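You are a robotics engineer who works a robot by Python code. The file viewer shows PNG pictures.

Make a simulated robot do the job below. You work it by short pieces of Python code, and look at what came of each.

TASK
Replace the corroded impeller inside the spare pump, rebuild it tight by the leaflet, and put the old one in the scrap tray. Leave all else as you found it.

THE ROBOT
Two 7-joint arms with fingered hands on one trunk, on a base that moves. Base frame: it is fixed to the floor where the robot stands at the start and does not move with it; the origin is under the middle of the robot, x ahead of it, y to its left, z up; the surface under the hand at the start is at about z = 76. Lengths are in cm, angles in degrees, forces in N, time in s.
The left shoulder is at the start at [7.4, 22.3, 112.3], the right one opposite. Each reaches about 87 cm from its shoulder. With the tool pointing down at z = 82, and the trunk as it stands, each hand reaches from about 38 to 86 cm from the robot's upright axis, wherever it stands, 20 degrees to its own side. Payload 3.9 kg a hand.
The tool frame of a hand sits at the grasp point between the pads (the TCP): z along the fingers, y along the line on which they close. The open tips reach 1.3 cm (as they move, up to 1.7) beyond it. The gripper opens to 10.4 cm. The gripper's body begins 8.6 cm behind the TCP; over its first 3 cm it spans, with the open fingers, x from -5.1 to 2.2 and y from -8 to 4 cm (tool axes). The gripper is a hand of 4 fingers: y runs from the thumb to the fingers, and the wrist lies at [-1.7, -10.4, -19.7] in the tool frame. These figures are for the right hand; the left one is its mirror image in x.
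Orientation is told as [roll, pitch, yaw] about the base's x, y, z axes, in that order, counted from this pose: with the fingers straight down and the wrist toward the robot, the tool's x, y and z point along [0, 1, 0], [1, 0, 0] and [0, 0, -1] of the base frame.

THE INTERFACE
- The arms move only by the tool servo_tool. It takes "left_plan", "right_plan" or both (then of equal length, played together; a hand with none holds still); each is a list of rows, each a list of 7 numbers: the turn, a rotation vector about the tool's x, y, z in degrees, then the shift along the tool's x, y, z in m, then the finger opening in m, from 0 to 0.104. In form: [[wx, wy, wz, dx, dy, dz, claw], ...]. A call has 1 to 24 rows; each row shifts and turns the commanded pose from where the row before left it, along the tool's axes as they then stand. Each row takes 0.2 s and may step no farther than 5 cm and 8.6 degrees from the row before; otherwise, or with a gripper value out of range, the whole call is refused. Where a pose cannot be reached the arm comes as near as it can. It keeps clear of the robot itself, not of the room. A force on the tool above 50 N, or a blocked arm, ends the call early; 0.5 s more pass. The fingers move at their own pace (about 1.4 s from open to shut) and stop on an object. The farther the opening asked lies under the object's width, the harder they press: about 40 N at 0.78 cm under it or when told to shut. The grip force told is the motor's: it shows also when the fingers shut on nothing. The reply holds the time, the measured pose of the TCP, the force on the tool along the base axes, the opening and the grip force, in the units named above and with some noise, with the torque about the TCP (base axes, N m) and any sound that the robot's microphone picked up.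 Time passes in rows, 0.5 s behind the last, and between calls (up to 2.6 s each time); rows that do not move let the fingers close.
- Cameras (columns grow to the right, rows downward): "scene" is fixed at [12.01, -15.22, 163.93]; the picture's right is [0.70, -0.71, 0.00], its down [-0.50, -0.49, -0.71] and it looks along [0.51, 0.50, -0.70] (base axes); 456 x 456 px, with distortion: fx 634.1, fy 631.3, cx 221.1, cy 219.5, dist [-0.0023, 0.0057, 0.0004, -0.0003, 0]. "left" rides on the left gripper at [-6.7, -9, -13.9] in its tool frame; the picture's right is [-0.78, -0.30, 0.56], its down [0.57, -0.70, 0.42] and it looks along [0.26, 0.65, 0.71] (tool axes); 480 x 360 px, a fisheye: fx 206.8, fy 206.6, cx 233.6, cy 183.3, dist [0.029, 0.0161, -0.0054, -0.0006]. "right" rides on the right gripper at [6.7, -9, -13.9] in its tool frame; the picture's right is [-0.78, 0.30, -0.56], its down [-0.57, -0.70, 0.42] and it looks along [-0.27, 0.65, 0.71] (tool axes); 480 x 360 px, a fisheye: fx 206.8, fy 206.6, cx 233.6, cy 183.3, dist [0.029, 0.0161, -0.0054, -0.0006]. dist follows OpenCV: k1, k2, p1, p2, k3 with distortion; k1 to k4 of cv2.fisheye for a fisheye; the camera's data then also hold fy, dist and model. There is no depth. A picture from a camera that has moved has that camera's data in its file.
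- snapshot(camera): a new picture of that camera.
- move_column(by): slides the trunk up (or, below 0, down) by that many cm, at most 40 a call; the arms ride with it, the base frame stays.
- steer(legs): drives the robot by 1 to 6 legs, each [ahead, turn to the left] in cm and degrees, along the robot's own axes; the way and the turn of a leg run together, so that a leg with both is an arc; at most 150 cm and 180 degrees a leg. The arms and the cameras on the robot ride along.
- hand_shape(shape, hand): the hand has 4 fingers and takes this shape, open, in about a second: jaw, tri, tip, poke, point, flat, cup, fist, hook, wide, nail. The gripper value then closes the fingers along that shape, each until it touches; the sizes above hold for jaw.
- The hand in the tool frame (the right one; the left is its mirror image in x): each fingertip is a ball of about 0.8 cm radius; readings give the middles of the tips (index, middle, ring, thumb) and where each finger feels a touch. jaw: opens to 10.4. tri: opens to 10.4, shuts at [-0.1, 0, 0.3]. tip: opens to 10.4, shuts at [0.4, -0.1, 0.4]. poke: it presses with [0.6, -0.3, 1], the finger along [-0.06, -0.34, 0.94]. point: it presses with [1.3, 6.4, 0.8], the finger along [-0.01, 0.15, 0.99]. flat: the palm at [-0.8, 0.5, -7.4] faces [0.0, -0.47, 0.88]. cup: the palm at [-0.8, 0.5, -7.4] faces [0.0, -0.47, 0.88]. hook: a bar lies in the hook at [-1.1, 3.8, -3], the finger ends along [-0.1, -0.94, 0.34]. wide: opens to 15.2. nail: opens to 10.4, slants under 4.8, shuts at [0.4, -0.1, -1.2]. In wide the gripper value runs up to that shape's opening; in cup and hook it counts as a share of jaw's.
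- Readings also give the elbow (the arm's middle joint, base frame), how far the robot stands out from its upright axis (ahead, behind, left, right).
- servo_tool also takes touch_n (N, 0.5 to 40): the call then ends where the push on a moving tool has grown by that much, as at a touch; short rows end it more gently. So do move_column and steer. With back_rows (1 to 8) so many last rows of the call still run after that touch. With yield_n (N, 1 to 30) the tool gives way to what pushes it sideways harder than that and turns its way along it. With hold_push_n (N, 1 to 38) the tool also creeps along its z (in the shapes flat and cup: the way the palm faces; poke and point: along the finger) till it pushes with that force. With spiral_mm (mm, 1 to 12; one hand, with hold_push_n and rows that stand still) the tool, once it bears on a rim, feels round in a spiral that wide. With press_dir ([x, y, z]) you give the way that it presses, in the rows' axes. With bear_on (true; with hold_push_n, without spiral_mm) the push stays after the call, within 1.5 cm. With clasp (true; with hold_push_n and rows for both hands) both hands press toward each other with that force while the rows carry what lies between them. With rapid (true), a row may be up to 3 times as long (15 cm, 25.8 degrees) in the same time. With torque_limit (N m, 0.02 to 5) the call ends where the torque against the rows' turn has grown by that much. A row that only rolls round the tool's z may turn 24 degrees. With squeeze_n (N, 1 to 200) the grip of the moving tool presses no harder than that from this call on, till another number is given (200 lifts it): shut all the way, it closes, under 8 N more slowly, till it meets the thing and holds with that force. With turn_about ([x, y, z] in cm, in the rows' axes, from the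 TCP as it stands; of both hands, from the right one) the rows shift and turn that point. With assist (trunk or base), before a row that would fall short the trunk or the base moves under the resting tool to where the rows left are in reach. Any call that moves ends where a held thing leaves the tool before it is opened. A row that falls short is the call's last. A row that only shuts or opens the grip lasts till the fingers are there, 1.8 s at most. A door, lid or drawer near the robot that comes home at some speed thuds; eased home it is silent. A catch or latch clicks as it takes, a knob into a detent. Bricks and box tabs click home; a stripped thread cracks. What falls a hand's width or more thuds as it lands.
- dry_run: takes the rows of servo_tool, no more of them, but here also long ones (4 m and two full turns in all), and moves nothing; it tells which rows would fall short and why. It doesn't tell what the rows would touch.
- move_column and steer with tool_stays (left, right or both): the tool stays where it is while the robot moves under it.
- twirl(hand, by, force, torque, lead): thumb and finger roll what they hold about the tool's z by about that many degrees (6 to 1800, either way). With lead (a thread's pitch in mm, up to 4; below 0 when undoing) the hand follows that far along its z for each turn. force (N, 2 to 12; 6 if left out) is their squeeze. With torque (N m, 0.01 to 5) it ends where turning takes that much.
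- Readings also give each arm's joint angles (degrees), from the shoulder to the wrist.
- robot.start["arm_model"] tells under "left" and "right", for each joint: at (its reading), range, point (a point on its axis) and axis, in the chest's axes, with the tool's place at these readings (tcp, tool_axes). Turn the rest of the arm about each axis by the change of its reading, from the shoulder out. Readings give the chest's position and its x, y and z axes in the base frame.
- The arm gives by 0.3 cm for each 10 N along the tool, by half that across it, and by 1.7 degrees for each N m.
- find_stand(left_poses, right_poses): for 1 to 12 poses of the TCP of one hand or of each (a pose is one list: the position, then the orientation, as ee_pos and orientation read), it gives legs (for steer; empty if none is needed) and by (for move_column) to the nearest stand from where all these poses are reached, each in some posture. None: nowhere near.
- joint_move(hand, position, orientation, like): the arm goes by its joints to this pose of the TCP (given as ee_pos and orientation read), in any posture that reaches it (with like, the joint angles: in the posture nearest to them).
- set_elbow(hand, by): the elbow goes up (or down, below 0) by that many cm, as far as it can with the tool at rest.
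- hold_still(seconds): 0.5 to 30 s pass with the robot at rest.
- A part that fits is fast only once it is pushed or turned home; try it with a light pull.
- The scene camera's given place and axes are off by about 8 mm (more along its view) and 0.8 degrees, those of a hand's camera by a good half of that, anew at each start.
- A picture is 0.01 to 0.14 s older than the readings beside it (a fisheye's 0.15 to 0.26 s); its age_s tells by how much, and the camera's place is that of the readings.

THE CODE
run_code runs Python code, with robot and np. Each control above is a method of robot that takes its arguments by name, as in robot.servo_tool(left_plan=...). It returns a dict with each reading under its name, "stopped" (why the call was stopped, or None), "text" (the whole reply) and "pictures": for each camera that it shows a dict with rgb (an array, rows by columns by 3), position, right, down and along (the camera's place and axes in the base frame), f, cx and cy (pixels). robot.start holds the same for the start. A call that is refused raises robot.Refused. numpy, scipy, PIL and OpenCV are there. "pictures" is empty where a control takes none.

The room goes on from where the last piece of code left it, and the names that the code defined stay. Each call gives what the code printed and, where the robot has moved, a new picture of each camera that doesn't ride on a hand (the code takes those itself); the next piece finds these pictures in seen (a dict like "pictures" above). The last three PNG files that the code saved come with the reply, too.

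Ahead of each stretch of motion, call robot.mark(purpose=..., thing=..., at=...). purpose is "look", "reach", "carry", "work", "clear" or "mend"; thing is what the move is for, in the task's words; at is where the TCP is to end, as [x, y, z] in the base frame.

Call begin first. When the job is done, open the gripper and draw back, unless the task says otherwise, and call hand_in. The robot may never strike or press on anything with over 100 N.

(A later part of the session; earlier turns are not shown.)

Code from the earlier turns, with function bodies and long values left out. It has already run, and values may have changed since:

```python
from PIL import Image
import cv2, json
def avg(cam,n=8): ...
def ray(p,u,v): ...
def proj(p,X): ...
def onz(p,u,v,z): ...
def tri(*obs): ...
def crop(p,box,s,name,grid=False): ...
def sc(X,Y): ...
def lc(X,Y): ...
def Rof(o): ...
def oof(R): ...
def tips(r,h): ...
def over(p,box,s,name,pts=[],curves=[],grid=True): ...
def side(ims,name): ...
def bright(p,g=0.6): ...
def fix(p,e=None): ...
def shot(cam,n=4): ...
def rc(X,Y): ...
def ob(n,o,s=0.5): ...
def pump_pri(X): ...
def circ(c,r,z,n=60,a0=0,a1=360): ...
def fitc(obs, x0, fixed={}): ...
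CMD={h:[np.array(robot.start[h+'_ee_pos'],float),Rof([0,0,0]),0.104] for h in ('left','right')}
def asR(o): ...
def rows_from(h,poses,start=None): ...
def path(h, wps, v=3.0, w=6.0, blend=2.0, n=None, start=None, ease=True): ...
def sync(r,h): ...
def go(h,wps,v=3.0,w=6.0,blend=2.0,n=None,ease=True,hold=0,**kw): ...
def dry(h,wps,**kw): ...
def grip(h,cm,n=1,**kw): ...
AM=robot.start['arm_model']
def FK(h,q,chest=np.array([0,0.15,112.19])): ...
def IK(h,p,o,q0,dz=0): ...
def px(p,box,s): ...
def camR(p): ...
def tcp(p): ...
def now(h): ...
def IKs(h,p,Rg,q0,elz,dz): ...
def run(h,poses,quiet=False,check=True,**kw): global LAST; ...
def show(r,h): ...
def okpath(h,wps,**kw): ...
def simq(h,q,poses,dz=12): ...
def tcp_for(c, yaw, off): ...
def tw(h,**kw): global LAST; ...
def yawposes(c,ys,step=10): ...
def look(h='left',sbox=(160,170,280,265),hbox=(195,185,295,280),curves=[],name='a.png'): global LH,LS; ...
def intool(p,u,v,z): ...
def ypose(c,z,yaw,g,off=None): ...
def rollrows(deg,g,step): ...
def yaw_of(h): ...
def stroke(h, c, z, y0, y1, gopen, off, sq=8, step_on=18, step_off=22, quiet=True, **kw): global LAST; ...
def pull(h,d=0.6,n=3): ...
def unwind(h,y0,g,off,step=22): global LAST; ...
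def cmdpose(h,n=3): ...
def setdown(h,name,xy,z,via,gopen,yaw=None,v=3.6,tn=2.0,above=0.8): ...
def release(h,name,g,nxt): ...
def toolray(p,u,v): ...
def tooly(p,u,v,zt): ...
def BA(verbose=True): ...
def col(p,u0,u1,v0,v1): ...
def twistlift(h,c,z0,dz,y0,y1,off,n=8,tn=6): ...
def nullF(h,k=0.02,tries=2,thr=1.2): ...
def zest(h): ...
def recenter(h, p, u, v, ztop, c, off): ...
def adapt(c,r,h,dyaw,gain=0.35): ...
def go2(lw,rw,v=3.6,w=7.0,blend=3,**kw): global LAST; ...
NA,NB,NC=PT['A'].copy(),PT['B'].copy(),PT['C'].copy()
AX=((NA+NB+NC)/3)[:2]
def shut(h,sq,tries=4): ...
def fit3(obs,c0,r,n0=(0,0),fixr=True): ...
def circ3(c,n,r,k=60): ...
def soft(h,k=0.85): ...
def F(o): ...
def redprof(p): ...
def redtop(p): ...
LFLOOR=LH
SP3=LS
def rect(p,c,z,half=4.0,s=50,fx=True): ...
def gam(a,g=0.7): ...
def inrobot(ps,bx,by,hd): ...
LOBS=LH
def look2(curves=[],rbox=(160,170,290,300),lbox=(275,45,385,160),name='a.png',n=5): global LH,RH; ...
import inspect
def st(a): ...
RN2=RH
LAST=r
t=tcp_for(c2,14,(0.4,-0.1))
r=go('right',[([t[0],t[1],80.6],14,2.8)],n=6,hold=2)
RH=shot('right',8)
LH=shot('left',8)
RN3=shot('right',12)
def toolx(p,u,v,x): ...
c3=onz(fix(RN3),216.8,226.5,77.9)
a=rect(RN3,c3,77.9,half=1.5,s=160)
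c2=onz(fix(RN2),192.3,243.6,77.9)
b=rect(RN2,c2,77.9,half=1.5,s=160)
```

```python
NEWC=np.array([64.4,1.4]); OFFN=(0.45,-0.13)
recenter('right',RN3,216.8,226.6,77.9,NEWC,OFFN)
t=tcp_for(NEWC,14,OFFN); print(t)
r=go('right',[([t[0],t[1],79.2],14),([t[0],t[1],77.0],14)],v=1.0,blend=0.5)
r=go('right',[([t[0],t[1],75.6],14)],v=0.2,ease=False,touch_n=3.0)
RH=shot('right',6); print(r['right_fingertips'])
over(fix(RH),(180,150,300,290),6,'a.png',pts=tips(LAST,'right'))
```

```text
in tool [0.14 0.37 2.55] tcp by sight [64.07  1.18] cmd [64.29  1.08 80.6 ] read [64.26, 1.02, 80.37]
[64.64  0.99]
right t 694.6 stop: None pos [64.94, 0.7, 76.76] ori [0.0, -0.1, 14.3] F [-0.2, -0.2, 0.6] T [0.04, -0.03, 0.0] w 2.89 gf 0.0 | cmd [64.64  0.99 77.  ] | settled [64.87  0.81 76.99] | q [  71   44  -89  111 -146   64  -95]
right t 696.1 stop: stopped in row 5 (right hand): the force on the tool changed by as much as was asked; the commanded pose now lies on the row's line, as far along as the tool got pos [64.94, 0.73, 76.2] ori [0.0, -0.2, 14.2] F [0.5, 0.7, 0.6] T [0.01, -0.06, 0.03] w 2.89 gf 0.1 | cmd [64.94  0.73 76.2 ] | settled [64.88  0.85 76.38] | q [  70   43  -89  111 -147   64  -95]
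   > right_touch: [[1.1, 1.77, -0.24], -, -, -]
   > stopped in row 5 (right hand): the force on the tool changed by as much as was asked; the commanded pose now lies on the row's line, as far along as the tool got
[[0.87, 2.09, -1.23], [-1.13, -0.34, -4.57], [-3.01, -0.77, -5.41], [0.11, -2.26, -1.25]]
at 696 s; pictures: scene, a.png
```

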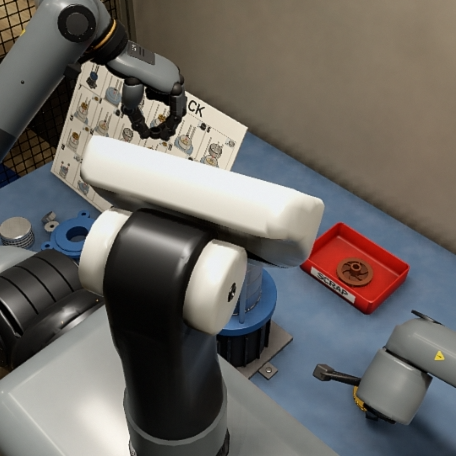

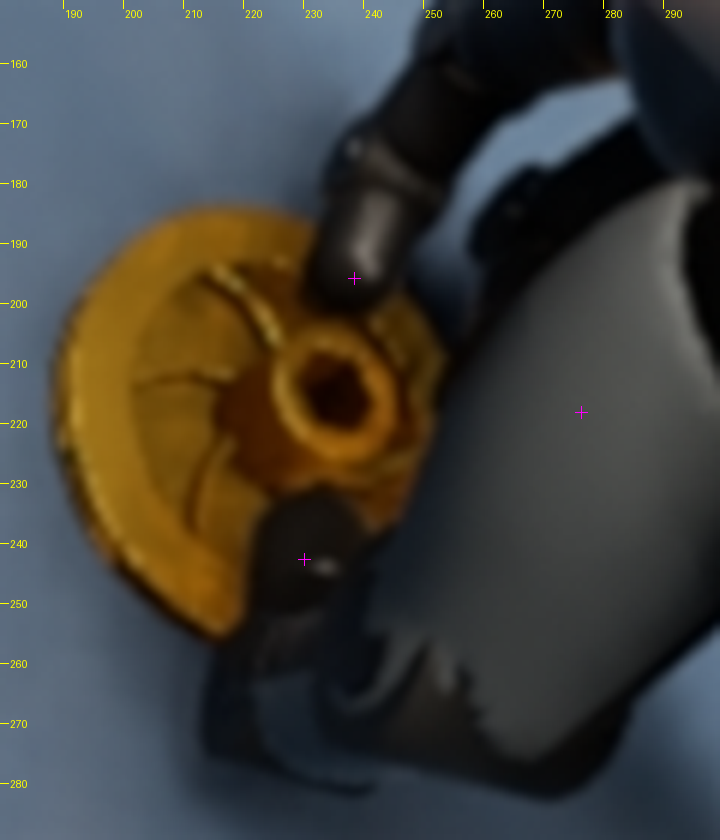

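```python
print(tooly(RH,235,215,zest('right')-77.9))
r=shut('right',10)
RNa=shot('right',8)
robot.mark(purpose='carry',thing='new impeller onto the pump shaft',at=[56.55,24.4,100.2])
r=go('right',[(CMD['right'][0]+[0,0,1.5],)],v=0.6,hold=5)
RNb=shot('right',8); print(r['right_fingertips'])
side([over(fix(RNa),(180,170,280,280),6.5,None),over(fix(RNb),(180,170,280,280),6.5,None,pts=tips(LAST,'right'))],'a.png')
```

```text
[ 0.68 -0.18 -1.61]
right t 697.8 stop: None pos [64.89, 0.68, 76.24] ori [0.0, -0.2, 14.2] F [0.2, 0.0, 0.8] T [0.02, -0.08, 0.01] w 1.2 gf 10.0 | cmd [64.94  0.73 76.2 ] | settled [64.84  0.8  76.42] | q [  70   44  -89  111 -147   64  -94]
   > right_mean force: [0.36, 0.05, 0.79]
   > right_touch: [[0.54, 0.6, -0.8], -, -, [0.32, -1.18, -1.21]]
   tips [[0.78, 1.06, -1.19], [-1.08, -0.26, -5.17], [-3.05, -0.75, -6.13], [0.03, -1.68, -1.28]]
right t 699.8 stop: None pos [64.85, 0.89, 77.87] ori [0.0, -0.1, 14.3] F [0.8, -0.7, -0.7] T [-0.02, -0.02, -0.03] w 1.11 gf 9.5 | cmd [64.94  0.73 77.7 ] | settled [64.96  0.97 77.87] | q [  72   44  -88  112 -145   64  -95]
   > right_mean force: [0.04, 0.15, -0.97]
   > right_touch: [[0.63, 0.59, -0.85], -, -, [0.34, -1.1, -1.07]]
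[[0.78, 1.06, -1.19], [-1.09, -0.22, -5.69], [-3.01, -0.49, -6.41], [0.03, -1.68, -1.28]]
at 700 s; pictures: scene, a.png
```

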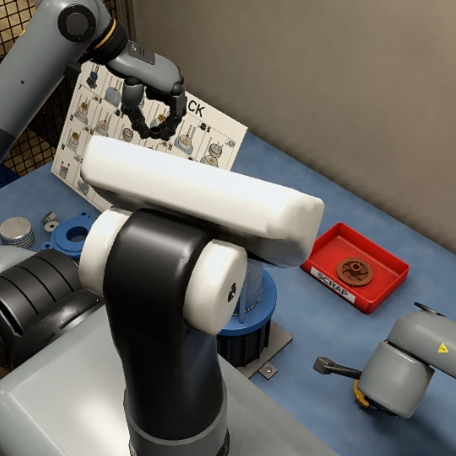

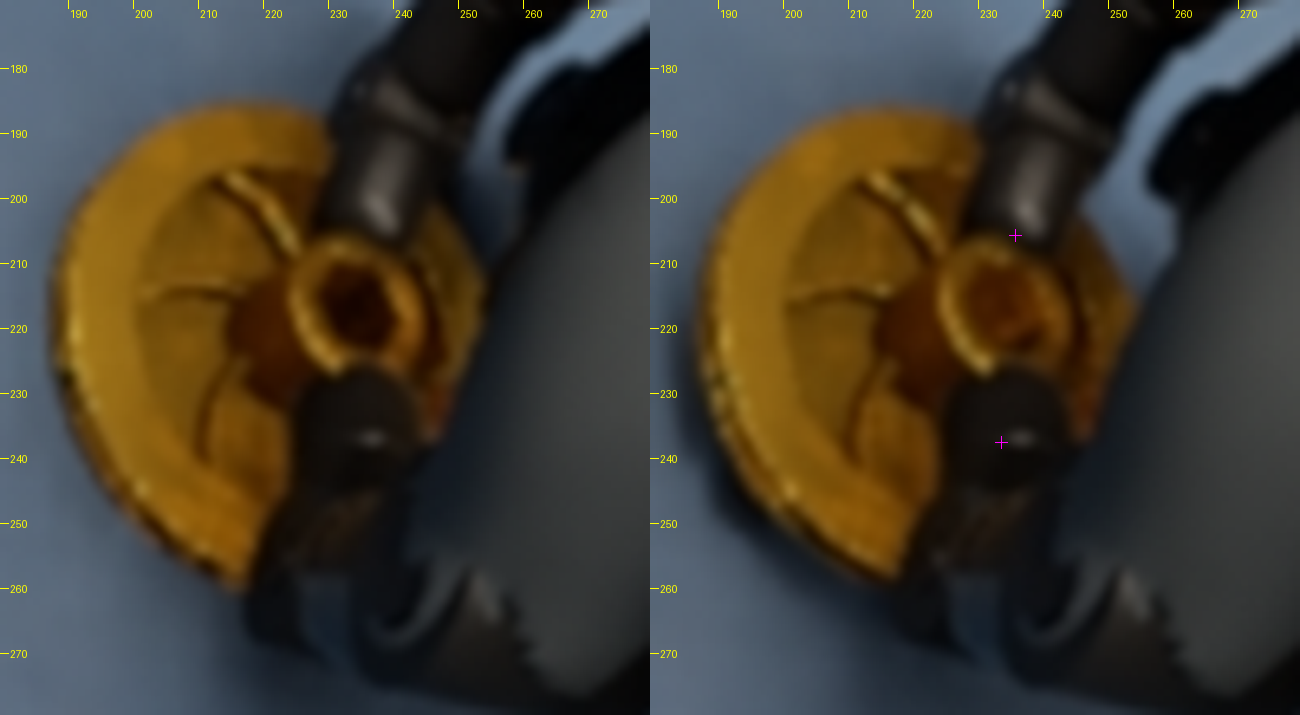

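```python
def spath(h,wps,n,blend=3,ramp=6,w=6.0):
    fine=path(h,wps,v=3.0,w=w,blend=blend,n=400,ease=False)
    wt=np.ones(n)
    for i in range(min(ramp,n//2)):
        wt[i]=wt[-1-i]=(i+0.6)/(min(ramp,n//2)+0.6)
    s=np.cumsum(wt)/wt.sum()
    return [fine[min(399,max(0,int(round(x*400))-1))] for x in s]
def sgo(h,wps,n,blend=3,ramp=6,w=6.0,hold=0,**kw):
    ps=spath(h,wps,n,blend,ramp,w); return run(h,ps+[ps[-1]]*hold,**kw)
def shift(a,b,box):
    A=a['rgb'][box[1]:box[3],box[0]:box[2]].astype(np.float32); B=b['rgb'][box[1]:box[3],box[0]:box[2]].astype(np.float32)
    A=A[...,0]-A[...,2]; B=B[...,0]-B[...,2]
    W=np.eye(2,3,dtype=np.float32)
    cv2.findTransformECC(A,B,W,cv2.MOTION_TRANSLATION,(3,100,1e-5),None,3); return W[:,2]
r=sgo('right',[(CMD['right'][0]+[0,0.2,4.5],)],n=7,ramp=3)
RNc=shot('right',8); print(r['right_fingertips'])
print(shift(RNa,RNb,(183,182,226,245)),shift(RNb,RNc,(183,182,226,245)))
side([over(fix(RNb),(180,170,280,280),6.5,None),over(fix(RNc),(180,170,280,280),6.5,None,pts=tips(LAST,'right'))],'a.png')
```

```text
right t 701.5 stop: None pos [64.96, 1.13, 82.35] ori [0.0, -0.2, 14.3] F [0.7, -0.2, -0.4] T [-0.01, 0.0, 0.0] w 1.11 gf 10.3 | cmd [64.94  0.93 82.2 ] | settled [64.91  1.32 82.48] | q [  76   47  -85  116 -139   67  -97]
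   > right_touch: [[0.63, 0.62, -0.95], -, -, [0.26, -1.09, -1.15]]
[[0.78, 1.06, -1.19], [-1.09, -0.22, -5.69], [-3.01, -0.49, -6.41], [0.03, -1.68, -1.28]]
[-0.64  0.81] [-0.14  0.2 ]
at 702 s; pictures: scene, a.png
```

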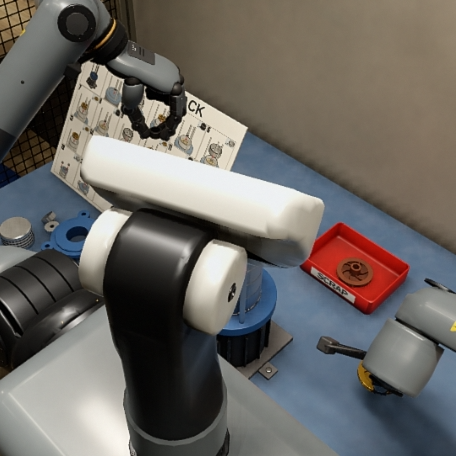

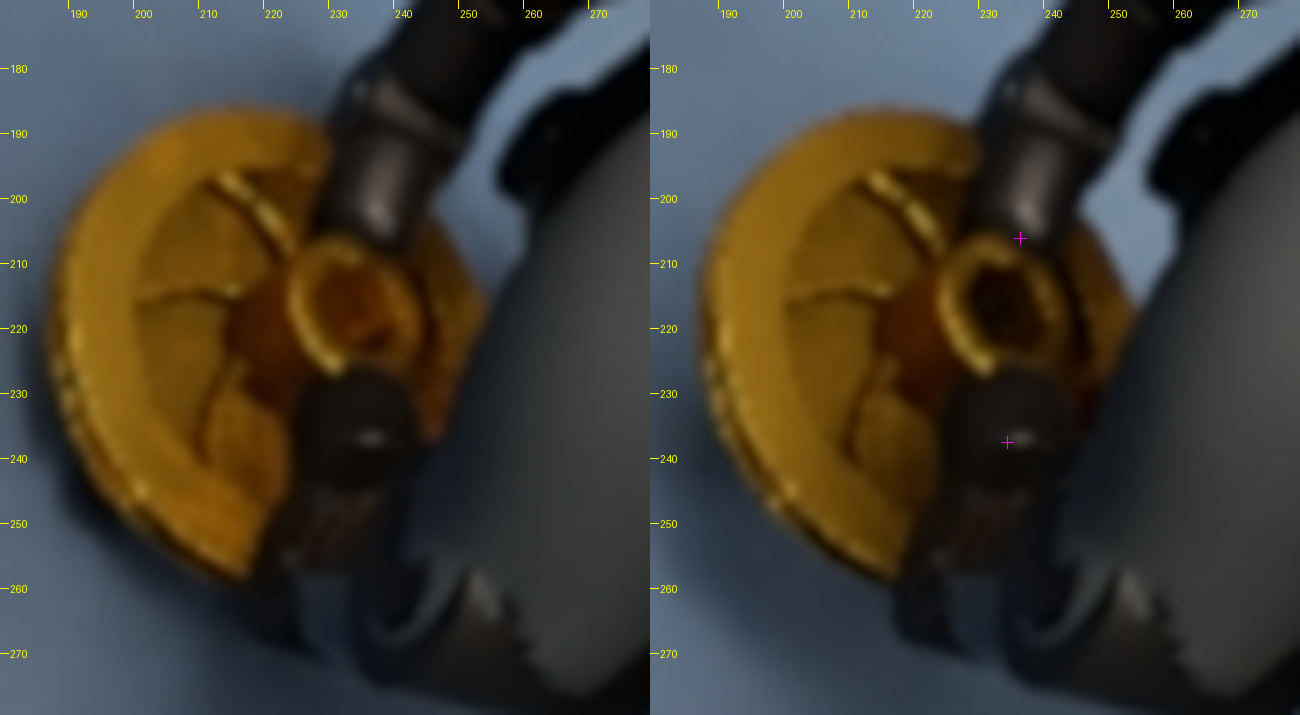

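```python
oN=tooly(RNc,233.3,216.7,-1.52); print(oN)
t=tcp_for(AX,14,oN); print(t)
robot.mark(purpose='carry',thing='new impeller onto the pump shaft',at=[float(t[0]),float(t[1]),100.2])
r=sgo('right',[([64.5,3,92],14),([62.5,9.5,107],14),([59.5,17.5,110],14),([t[0],t[1],109.6],14),([t[0],t[1],107.4],14)],n=24,blend=2.5,ramp=6)
RH=shot('right',8); LH=shot('left',8)
print(shift(RNc,RH,(200,192,226,240)))
axl=np.array([[AX[0],AX[1],z] for z in np.arange(100,110,0.5)])
side([over(fix(RH),(160,170,290,300),720/130,None,curves=[axl]),over(fix(LH),(275,35,385,145),720/110,None,curves=[axl])],'a.png')
```

```text
[ 0.73 -0.35 -1.52]
[57.04 24.05]
right t 706.7 stop: None pos [57.18, 24.14, 107.63] ori [0.0, -0.1, 14.2] F [-0.3, 0.8, -1.1] T [-0.01, -0.04, 0.01] w 1.1 gf 10.3 | cmd [ 57.04  24.05 107.4 ] | settled [ 57.14  24.25 107.88] | q [ 111   13  -67   87 -109   90  -97]
   > right_touch: [[0.62, 0.62, -0.99], -, -, [0.41, -1.08, -1.08]]
[-0.1  -1.66]
at 707 s; pictures: scene, a.png
```

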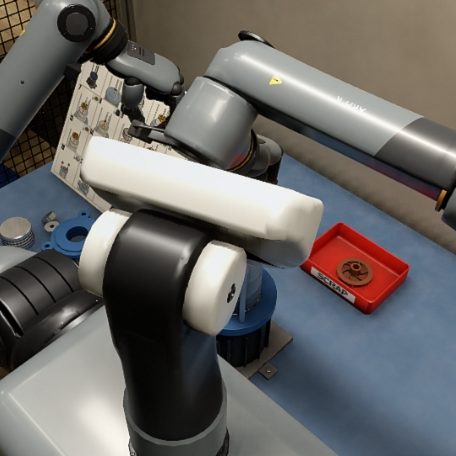

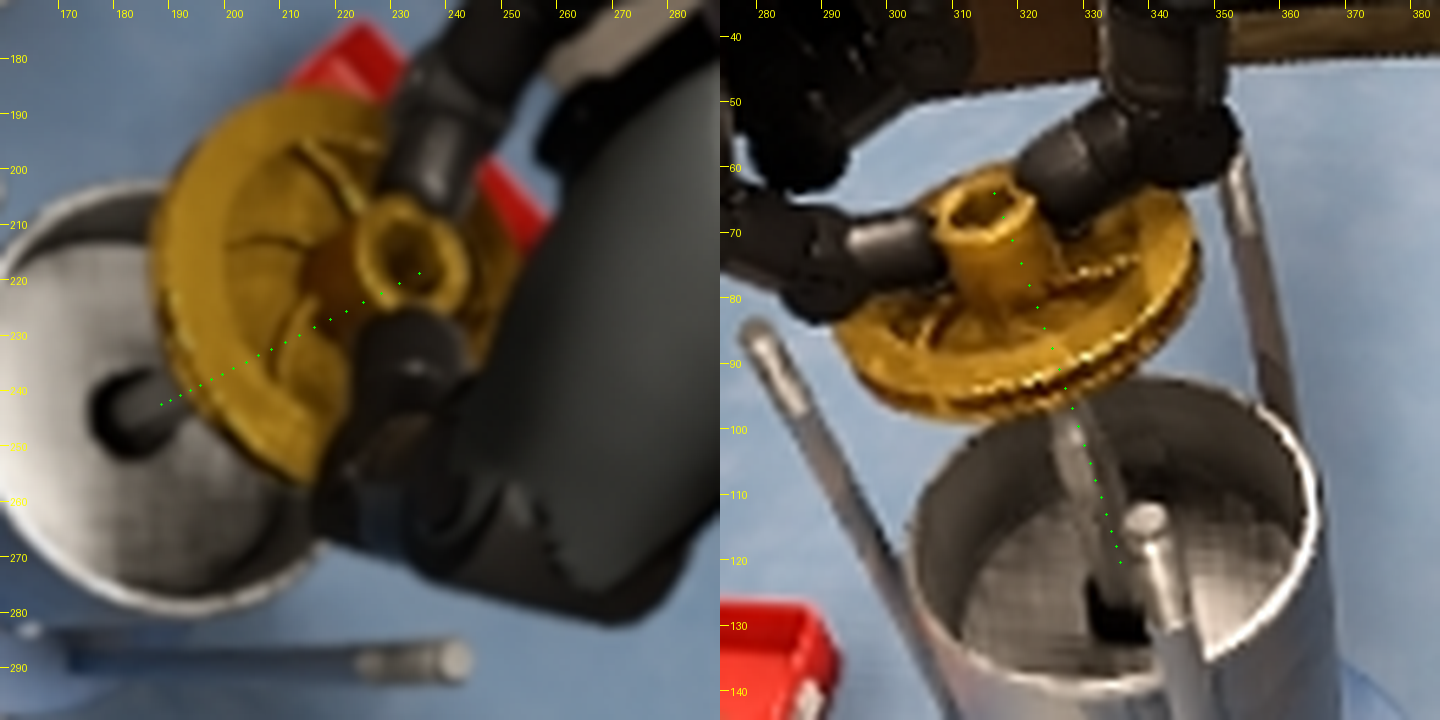

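```python
RH=shot('right',14); LH=shot('left',14)
rb=(170,200,250,260); lb=(300,55,345,135)
side([over(fix(RH),rb,12,None),over(fix(LH),lb,9,None)],'a.png')
```

```text
at 707 s; pictures: a.png
```

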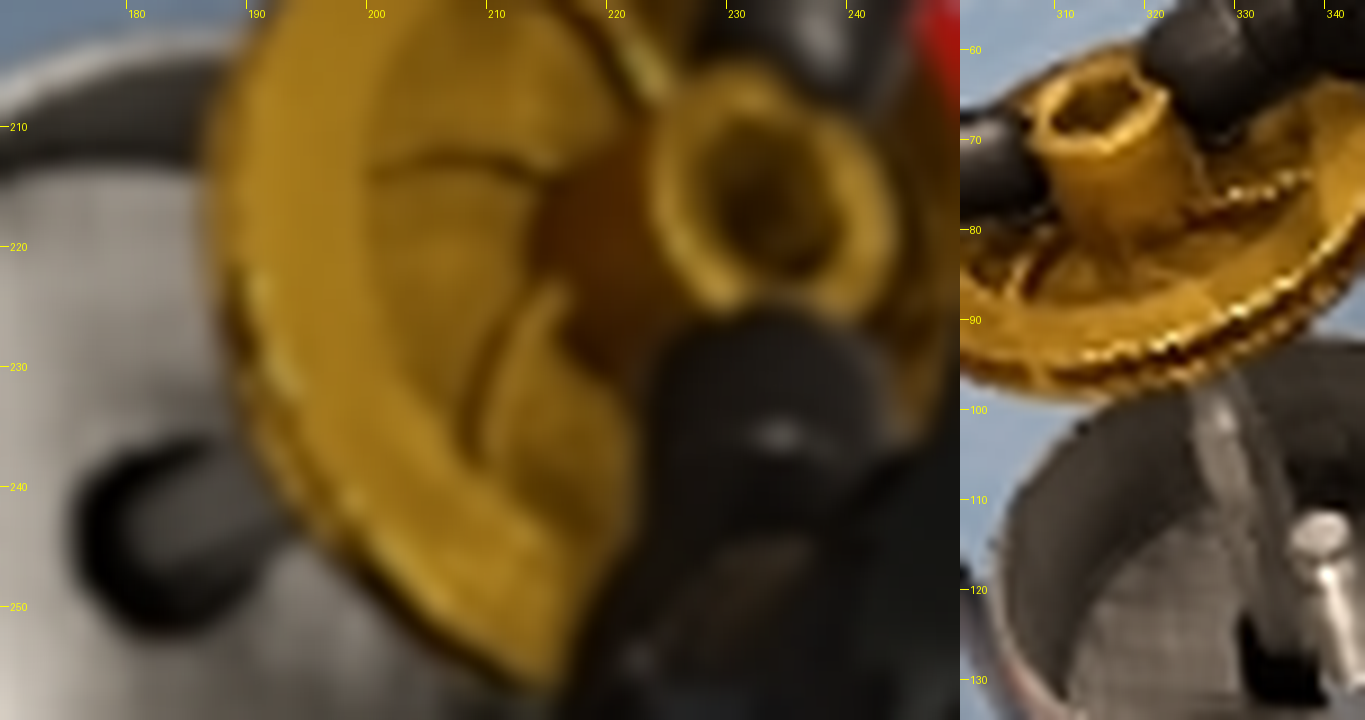

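```python
def lat(p,uv_shaft,uv_part):
    # returns unit lateral direction n (horizontal) and the part's offset along n from the plane camera-shaft
    q=fix(p); o=np.array(q['position'])
    def d(uv):
        v=onz(q,uv[0],uv[1],o[2]-10)-o; return v[:2]/np.linalg.norm(v[:2])
    ds=np.mean([d(u) for u in uv_shaft],0); ds/=np.linalg.norm(ds); n=np.array([-ds[1],ds[0]])
    D=np.linalg.norm(np.array(AX[:2])-o[:2])
    print('   spread',[round(float(d(u)@n*D),3) for u in uv_shaft])
    return n,float(d(uv_part)@n*D)
n1,e1=lat(RH,[(184.3,243.3),(183.7,244.1)],(233.8,215.75))
n2,e2=lat(LH,[(329.6,105),(324.7,89.3),(328.5,101)],(315.05,66.3))
print(n1,e1,n2,e2)
e=np.linalg.solve(np.array([n1,n2]),[e1,e2]); print('hub - shaft',e)
print(tri([(fix(RH),233.8,215.75),(fix(LH),315.05,66.3)]))
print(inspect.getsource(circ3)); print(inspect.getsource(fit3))
```

```text
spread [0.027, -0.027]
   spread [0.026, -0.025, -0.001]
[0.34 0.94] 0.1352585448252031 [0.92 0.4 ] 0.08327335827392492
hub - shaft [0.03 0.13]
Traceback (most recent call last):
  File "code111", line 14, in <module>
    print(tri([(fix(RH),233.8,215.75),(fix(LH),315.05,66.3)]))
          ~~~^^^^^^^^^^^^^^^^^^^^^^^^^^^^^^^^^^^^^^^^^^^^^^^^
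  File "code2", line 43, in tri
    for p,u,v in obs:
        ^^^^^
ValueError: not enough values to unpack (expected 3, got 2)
at 707 s; pictures: none, as the robot has not moved
```

```python
rods=[np.array([[c[0],c[1],z] for z in np.arange(100,116,0.5)]) for c in (NA,NB,NC)]
side([over(fix(RH),(150,90,350,310),3.5,None,curves=rods),over(fix(LH),(230,0,390,140),5.5,None,pts=tips(LAST,'right'),curves=rods)],'a.png')
```

```text
at 707 s; pictures: a.png
```

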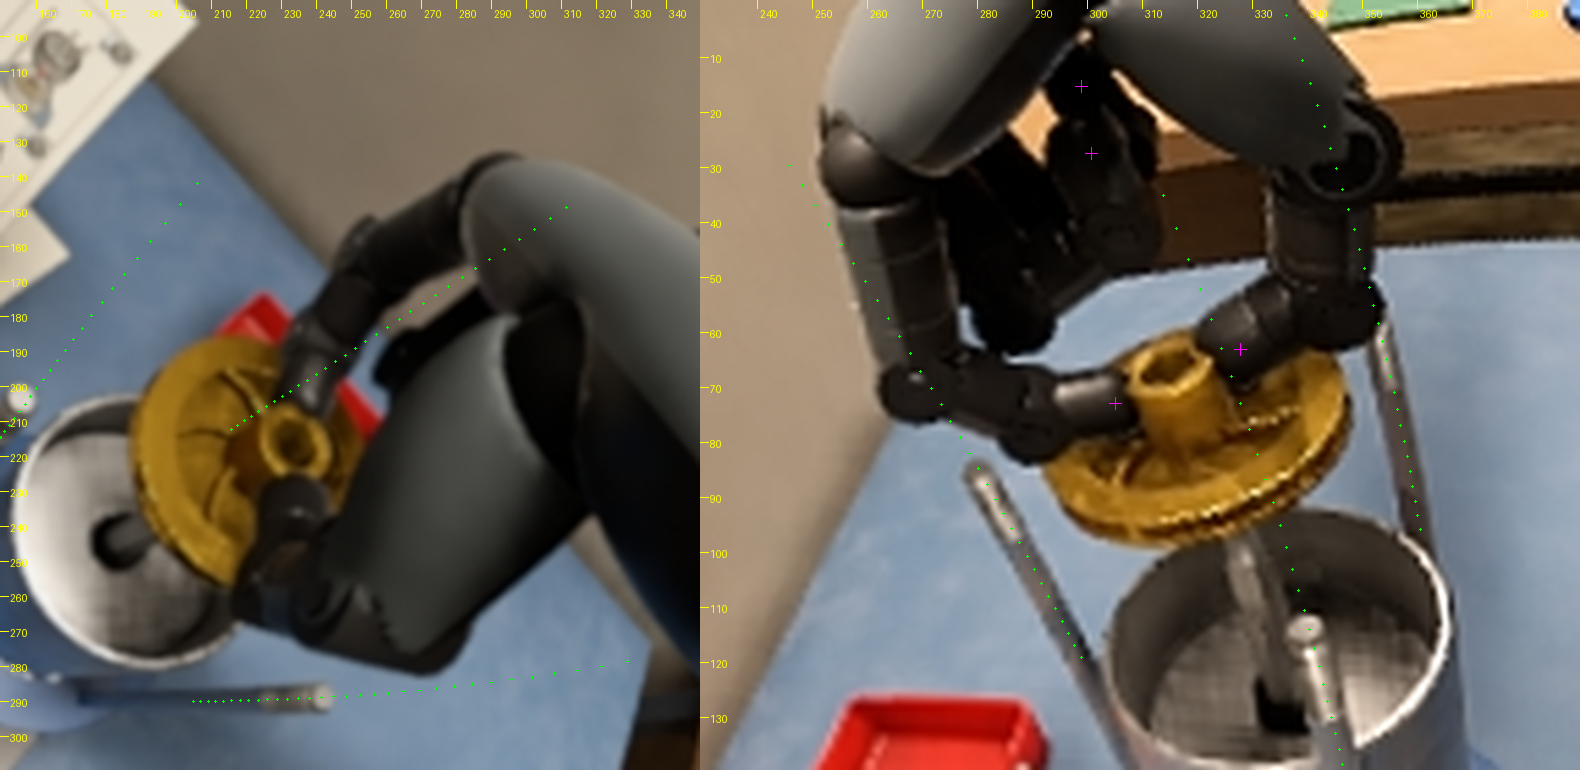

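```python
P=CMD['right'][0].copy(); P[:2]-=e
r=go('right',[([P[0],P[1],106.2],)],v=0.6)
r=go('right',[([P[0],P[1],102.2],)],v=0.3,ease=False,touch_n=2.5)
RH=shot('right',8); LH=shot('left',8)
side([over(fix(RH),(160,170,290,300),720/130,None),over(fix(LH),(275,45,385,155),720/110,None,curves=[axl])],'a.png')
```

```text
right t 708.0 stop: None pos [57.03, 24.04, 106.25] ori [0.0, -0.1, 14.3] F [0.0, -0.1, -1.4] T [0.02, -0.03, 0.0] w 1.1 gf 10.1 | cmd [ 57.01  23.92 106.2 ] | settled [ 56.95  24.14 106.36] | q [ 110   13  -68   88 -110   89  -96]
   > right_touch: [[0.64, 0.58, -0.99], -, -, [0.35, -1.03, -1.01]]
right t 711.1 stop: None pos [56.96, 24.02, 102.28] ori [0.0, -0.1, 14.2] F [-0.1, 0.2, -0.7] T [-0.02, -0.02, -0.02] w 1.1 gf 9.9 | cmd [ 57.01  23.92 102.2 ] | settled [ 56.97  24.19 102.5 ] | q [ 108   11  -71   89 -112   87  -93]
   > right_touch: [[0.66, 0.66, -0.87], -, -, [0.38, -1.03, -1.19]]
at 711 s; pictures: scene, a.png
```

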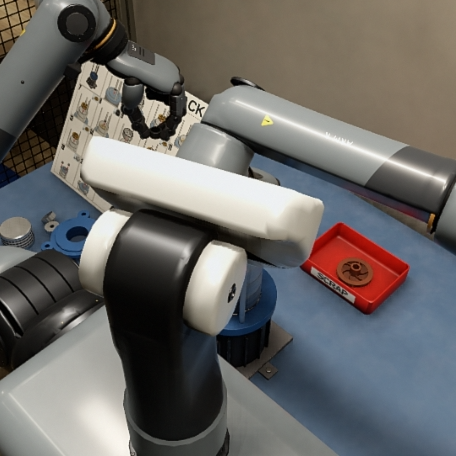

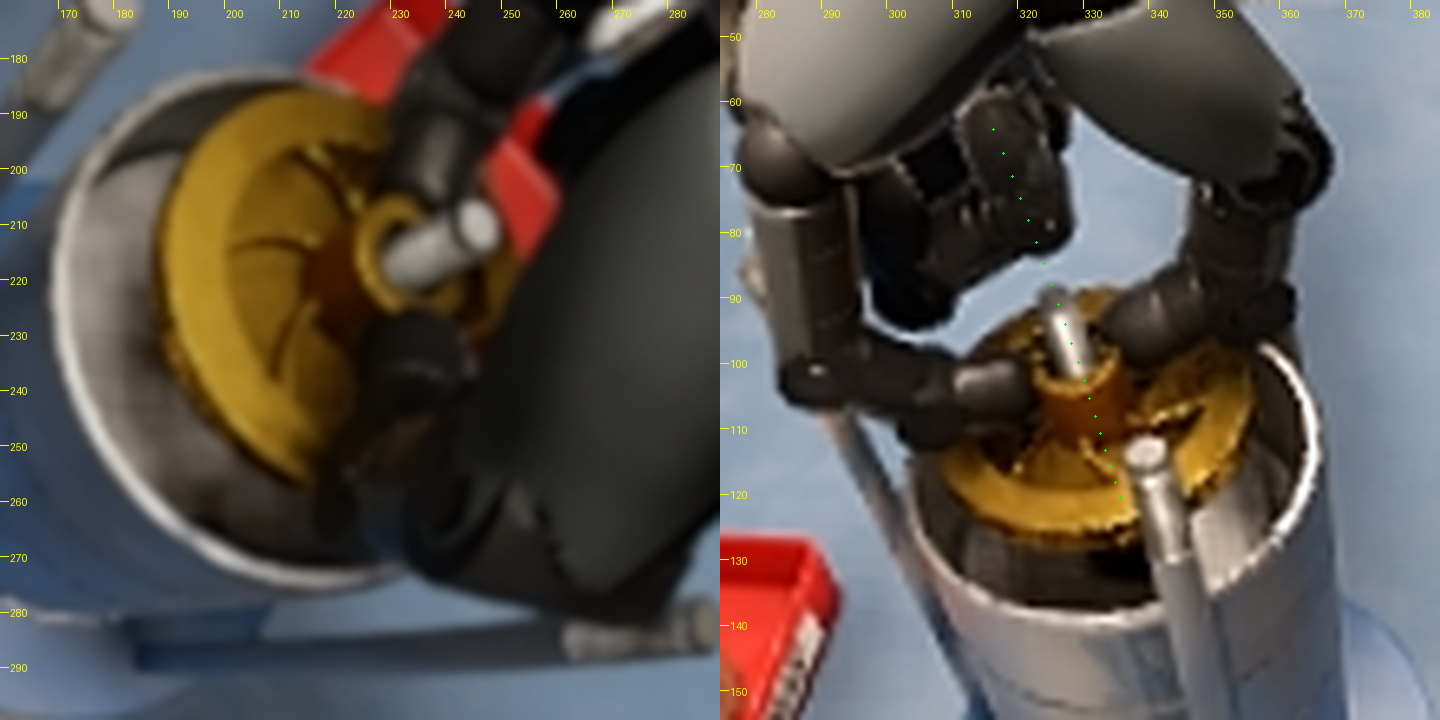

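```python
r=go('right',[([P[0],P[1],99.0],)],v=0.3,ease=False,touch_n=2.5)
RH=shot('right',8); LH=shot('left',8)
side([over(fix(RH),(160,170,290,300),720/130,None),over(fix(LH),(275,45,385,155),720/110,None,curves=[axl])],'a.png')
```

```text
right t 713.6 stop: stopped in row 10 (right hand): the force on the tool changed by as much as was asked; the commanded pose now lies on the row's line, as far along as the tool got pos [57.05, 24.04, 100.17] ori [0.0, -0.1, 14.2] F [1.6, 0.6, -1.6] T [0.02, -0.04, 0.02] w 0.83 gf 9.6 | cmd [ 57.05  24.04 100.17] | settled [ 56.86  24.06 100.25] | q [ 106   11  -73   90 -114   86  -91]
   > right_touch: [[0.48, 0.61, -0.46], -, -, [0.47, -1.24, -0.49]]
   > stopped in row 10 (right hand): the force on the tool changed by as much as was asked; the commanded pose now lies on the row's line, as far along as the tool got
at 714 s; pictures: scene, a.png
```

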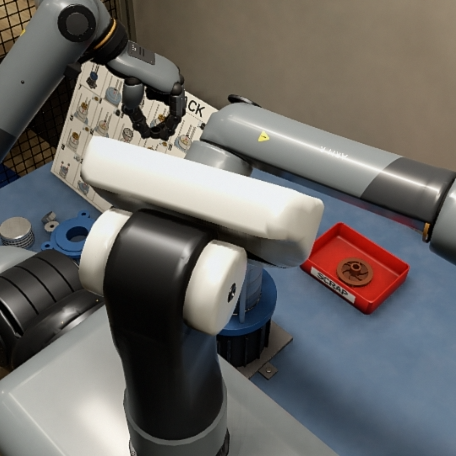

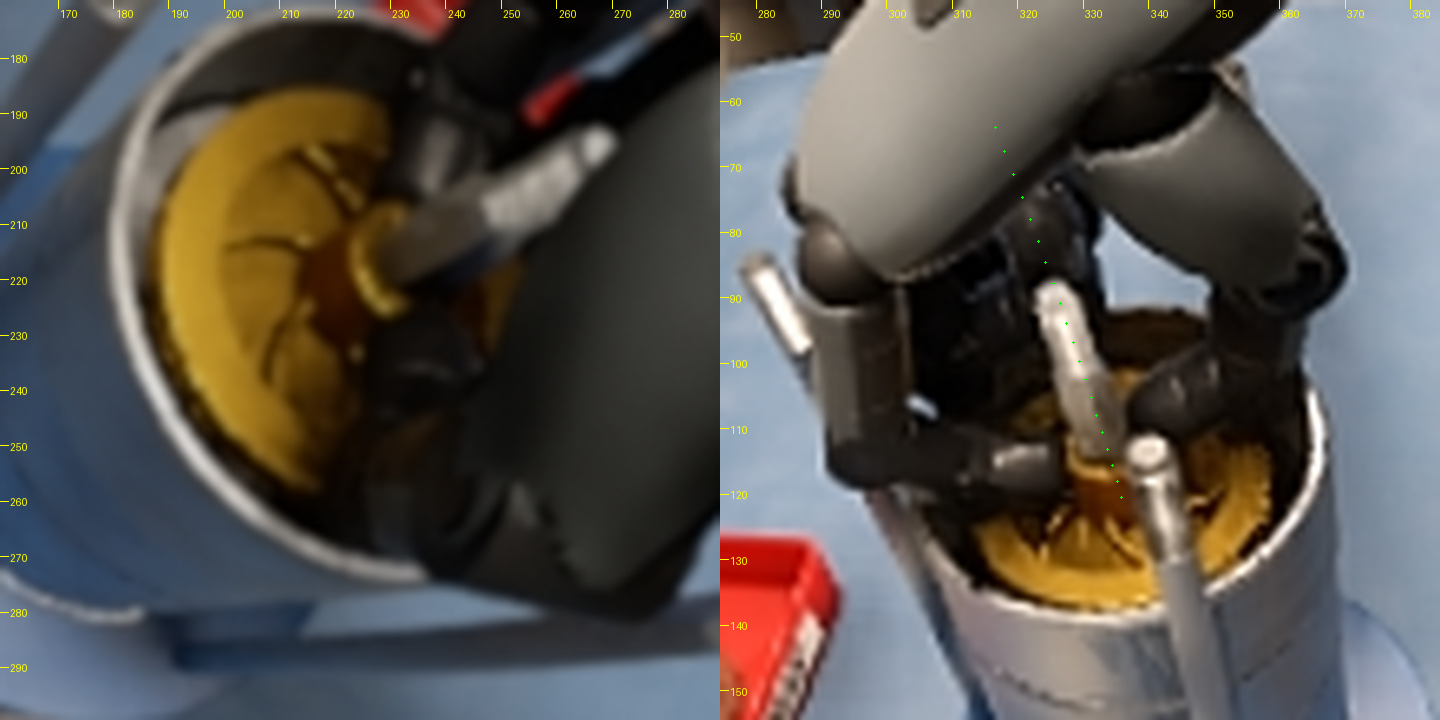

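```python
robot.mark(purpose='clear',thing='new impeller',at=[57.0,24.05,109.5])
P=np.array([56.98,24.03,100.3])
r=go('right',[(P,14,2.3)],n=1,hold=1)
r=go('right',[([P[0],P[1],104.5],14,2.3)],v=1.2)
RH=shot('right',8); LH=shot('left',8)
side([over(fix(RH),(160,170,290,300),720/130,None,curves=[circ(AX,0.9,100.95)]),over(fix(LH),(290,70,375,155),720/85,None,curves=[circ(AX,0.9,100.95)])],'a.png')
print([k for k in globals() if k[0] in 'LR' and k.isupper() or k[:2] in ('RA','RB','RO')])
```

```text
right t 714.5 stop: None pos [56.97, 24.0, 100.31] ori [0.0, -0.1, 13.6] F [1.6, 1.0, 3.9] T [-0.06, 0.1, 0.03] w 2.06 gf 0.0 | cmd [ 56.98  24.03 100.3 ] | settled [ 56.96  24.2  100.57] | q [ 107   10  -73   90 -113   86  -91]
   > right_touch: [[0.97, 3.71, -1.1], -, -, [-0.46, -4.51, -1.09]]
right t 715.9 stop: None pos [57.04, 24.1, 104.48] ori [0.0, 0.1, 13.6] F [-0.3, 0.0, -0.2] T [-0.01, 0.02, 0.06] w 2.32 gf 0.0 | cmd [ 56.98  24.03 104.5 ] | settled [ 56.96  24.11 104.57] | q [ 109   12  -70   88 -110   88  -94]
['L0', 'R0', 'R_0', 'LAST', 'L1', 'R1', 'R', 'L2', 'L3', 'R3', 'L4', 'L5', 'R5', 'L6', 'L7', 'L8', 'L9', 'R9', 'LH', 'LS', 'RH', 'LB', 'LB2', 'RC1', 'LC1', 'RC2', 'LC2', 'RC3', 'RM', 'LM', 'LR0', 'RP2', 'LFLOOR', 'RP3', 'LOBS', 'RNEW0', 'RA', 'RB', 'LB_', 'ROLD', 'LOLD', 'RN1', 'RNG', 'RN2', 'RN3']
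at 716 s; pictures: scene, a.png
```

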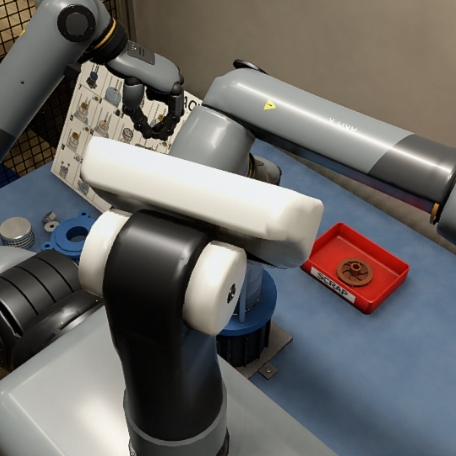

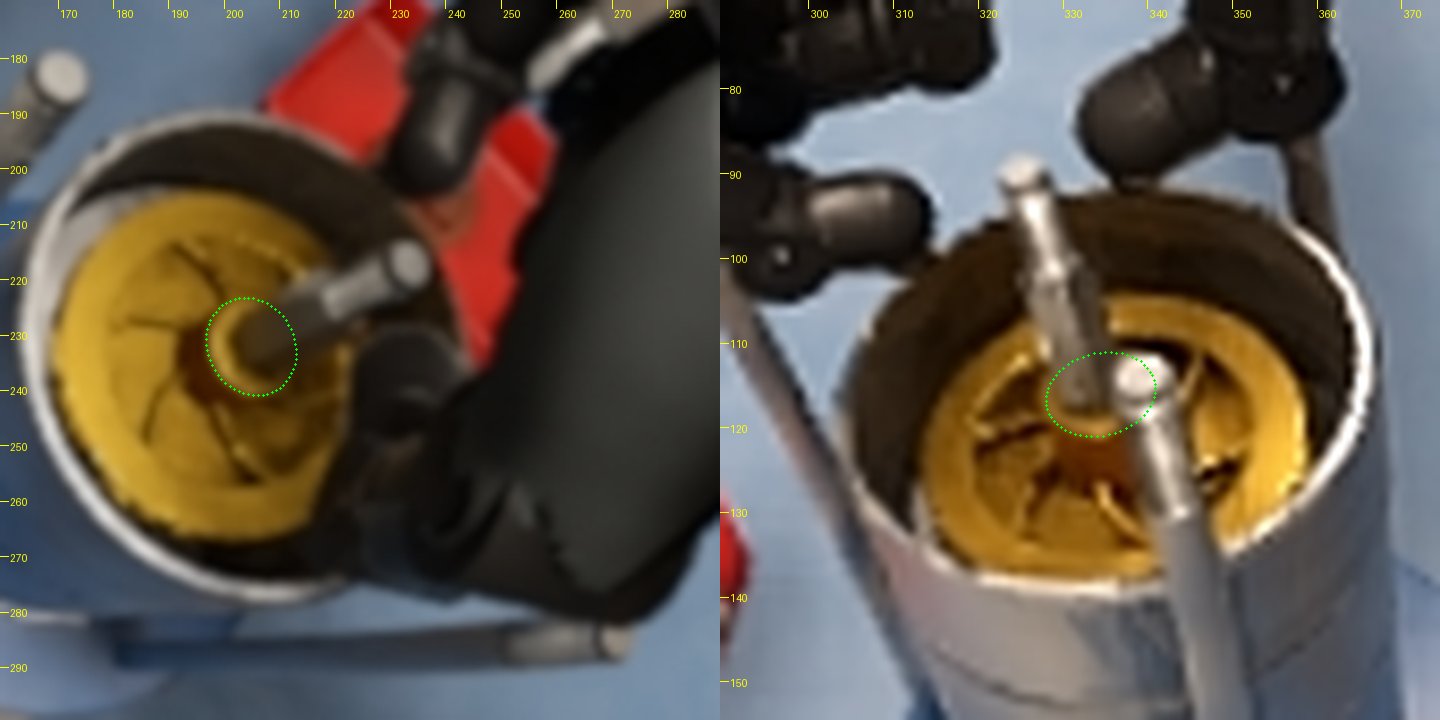

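```python
print(LOBS['position'],LH['position'])
c=proj(fix(LOBS),np.array([[AX[0],AX[1],101.0]]))[0]; b=(int(c[0])-42,int(c[1])-42,int(c[0])+43,int(c[1])+43)
side([over(fix(LOBS),b,720/85,None,curves=[circ(AX,0.9,100.95),circ(AX,4.4,101.2)]),over(fix(LH),(292,73,377,158),720/85,None,curves=[circ(AX,0.9,100.95),circ(AX,4.4,101.2)])],'a.png')
```

```text
[ 48.46  43.61 121.92] [ 48.6   43.63 121.92]
at 716 s; pictures: a.png
```

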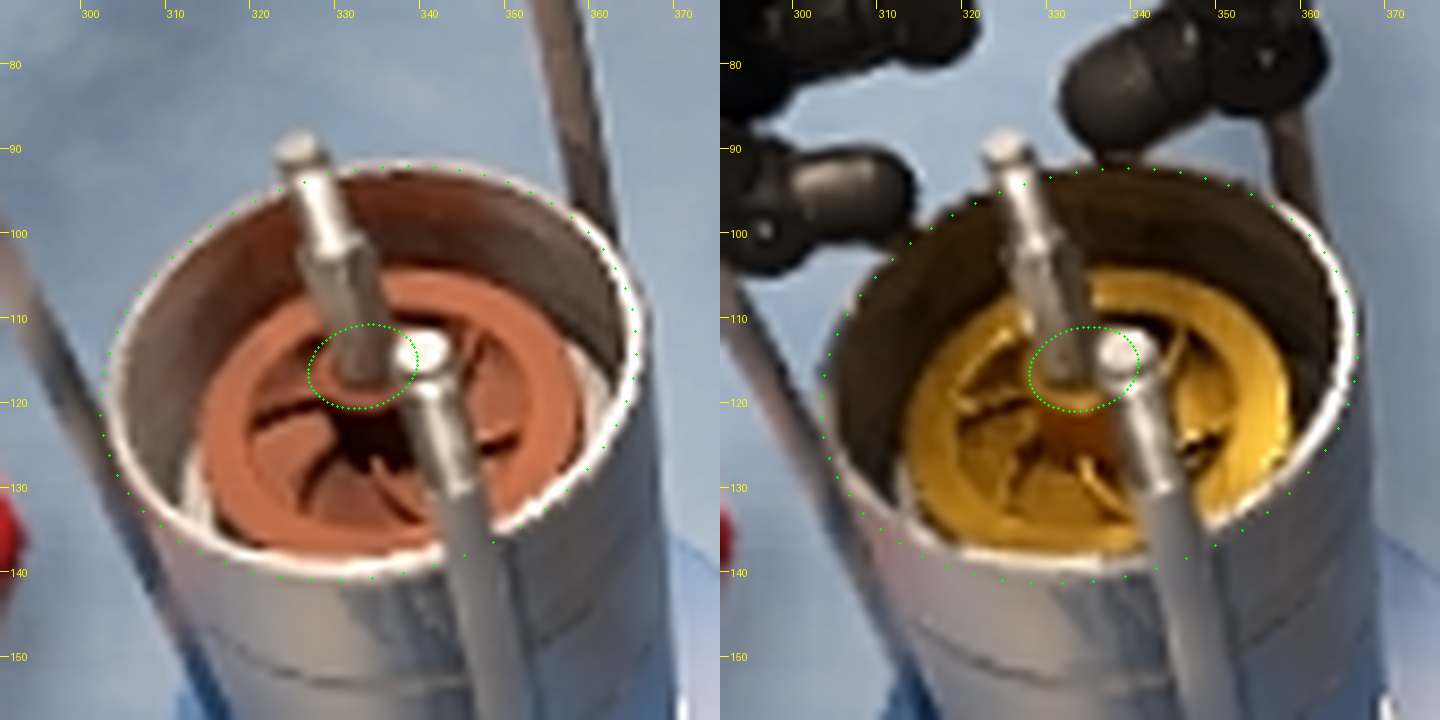

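```python
for h in ('left','right'):
    print(h,AM[h]['at'],AM[h]['range'])
    print(np.round(AM[h]['point'],1).tolist()); print(np.round(AM[h]['axis'],2).tolist())
print(robot.start['text'])
over(fix(LFLOOR),(0,0,480,360),2.5,'a.png')
Image.fromarray(SP3['rgb']).resize((1100,1100),Image.LANCZOS).save('b.png')
```

```text
left [11.36, 81.07, 41.66, 118.62, 88.47, -107.91, 25.97] [[-66.0, 170.0], [-23.0, 147.0], [-147.0, 147.0], [2.0, 144.0], [-164.0, 164.0], [-115.0, 115.0], [-172.0, 172.0]]
[[7.0, 15.3, 0.0], [7.4, 22.3, 0.0], [8.1, 30.8, -1.2], [11.7, 51.0, -1.9], [18.3, 49.1, 7.2], [32.0, 45.0, 26.4], [35.3, 45.0, 22.0]]
[[0.0, -0.96, -0.3], [0.98, -0.06, 0.19], [-0.09, -0.99, 0.15], [0.78, -0.16, -0.6], [-0.5, 0.42, -0.76], [-0.35, -0.9, -0.26], [-0.6, -0.0, 0.8]]
right [101.21, 50.76, -54.04, 95.52, -103.04, 99.98, -116.35] [[-66.0, 170.0], [-23.0, 147.0], [-147.0, 147.0], [2.0, 144.0], [-164.0, 164.0], [-115.0, 115.0], [-172.0, 172.0]]
[[7.0, -15.4, 0.0], [9.0, -21.6, 2.4], [16.1, -25.8, 5.1], [33.6, -33.0, 12.8], [38.8, -24.5, 18.3], [40.0, -1.4, 24.3], [43.4, -1.4, 19.9]]
[[0.0, -0.96, 0.3], [0.19, -0.29, -0.94], [0.82, -0.48, 0.32], [-0.48, -0.25, 0.84], [0.24, 0.88, 0.4], [-0.72, 0.44, -0.54], [0.6, 0.0, -0.8]]
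time: 0.0
left_ee_pos: [42.46, 43.36, 118.92]
left_orientation: [0.0, 0.1, 0.0]
left_wrist_force: [0.6, 0.3, -0.1]
left_wrist_torque: [0.0, 0.02, 0.02]
left_grip_width: 10.36
left_gripper_force: 0.1
left_shape: jaw
left_fingertips: [[-1.24, 5.83, 0.3], [1.05, 6.02, 0.39], [3.56, 6.05, 0.03], [0.01, -5.97, 0.09]]
left_joint angles: [11.4, 81.1, 41.7, 118.6, 88.5, -107.9, 26.0]
left_elbow: [11.75, 50.95, 110.23]
right_ee_pos: [50.6, 0.39, 116.92]
right_orientation: [0.0, -0.1, 0.0]
right_wrist_force: [-0.4, -0.3, -0.3]
right_wrist_torque: [-0.02, 0.0, -0.02]
right_grip_width: 10.33
right_gripper_force: 0.0
right_shape: jaw
right_fingertips: [[1.27, 5.79, 0.24], [-1.08, 5.94, 0.33], [-3.51, 5.95, 0.04], [0.03, -5.94, 0.09]]
right_joint angles: [101.2, 50.8, -54.0, 95.5, -103.0, 100.0, -116.4]
right_elbow: [33.77, -33.19, 125.1]
trunk travel left (down, up): [-57.5, 36.5]
robot x, y, heading: [-0.13, -0.41, -0.1]
stands out: [58.3, 23.5, 57.9, 40.2]
chest position: [0.01, 0.17, 112.19]
chest axes: [[1.0, 0.0, -0.0002], [0.0, 1.0, -0.0001], [0.0002, 0.0001, 1.0]]
at 716 s; pictures: a.png, b.png
```

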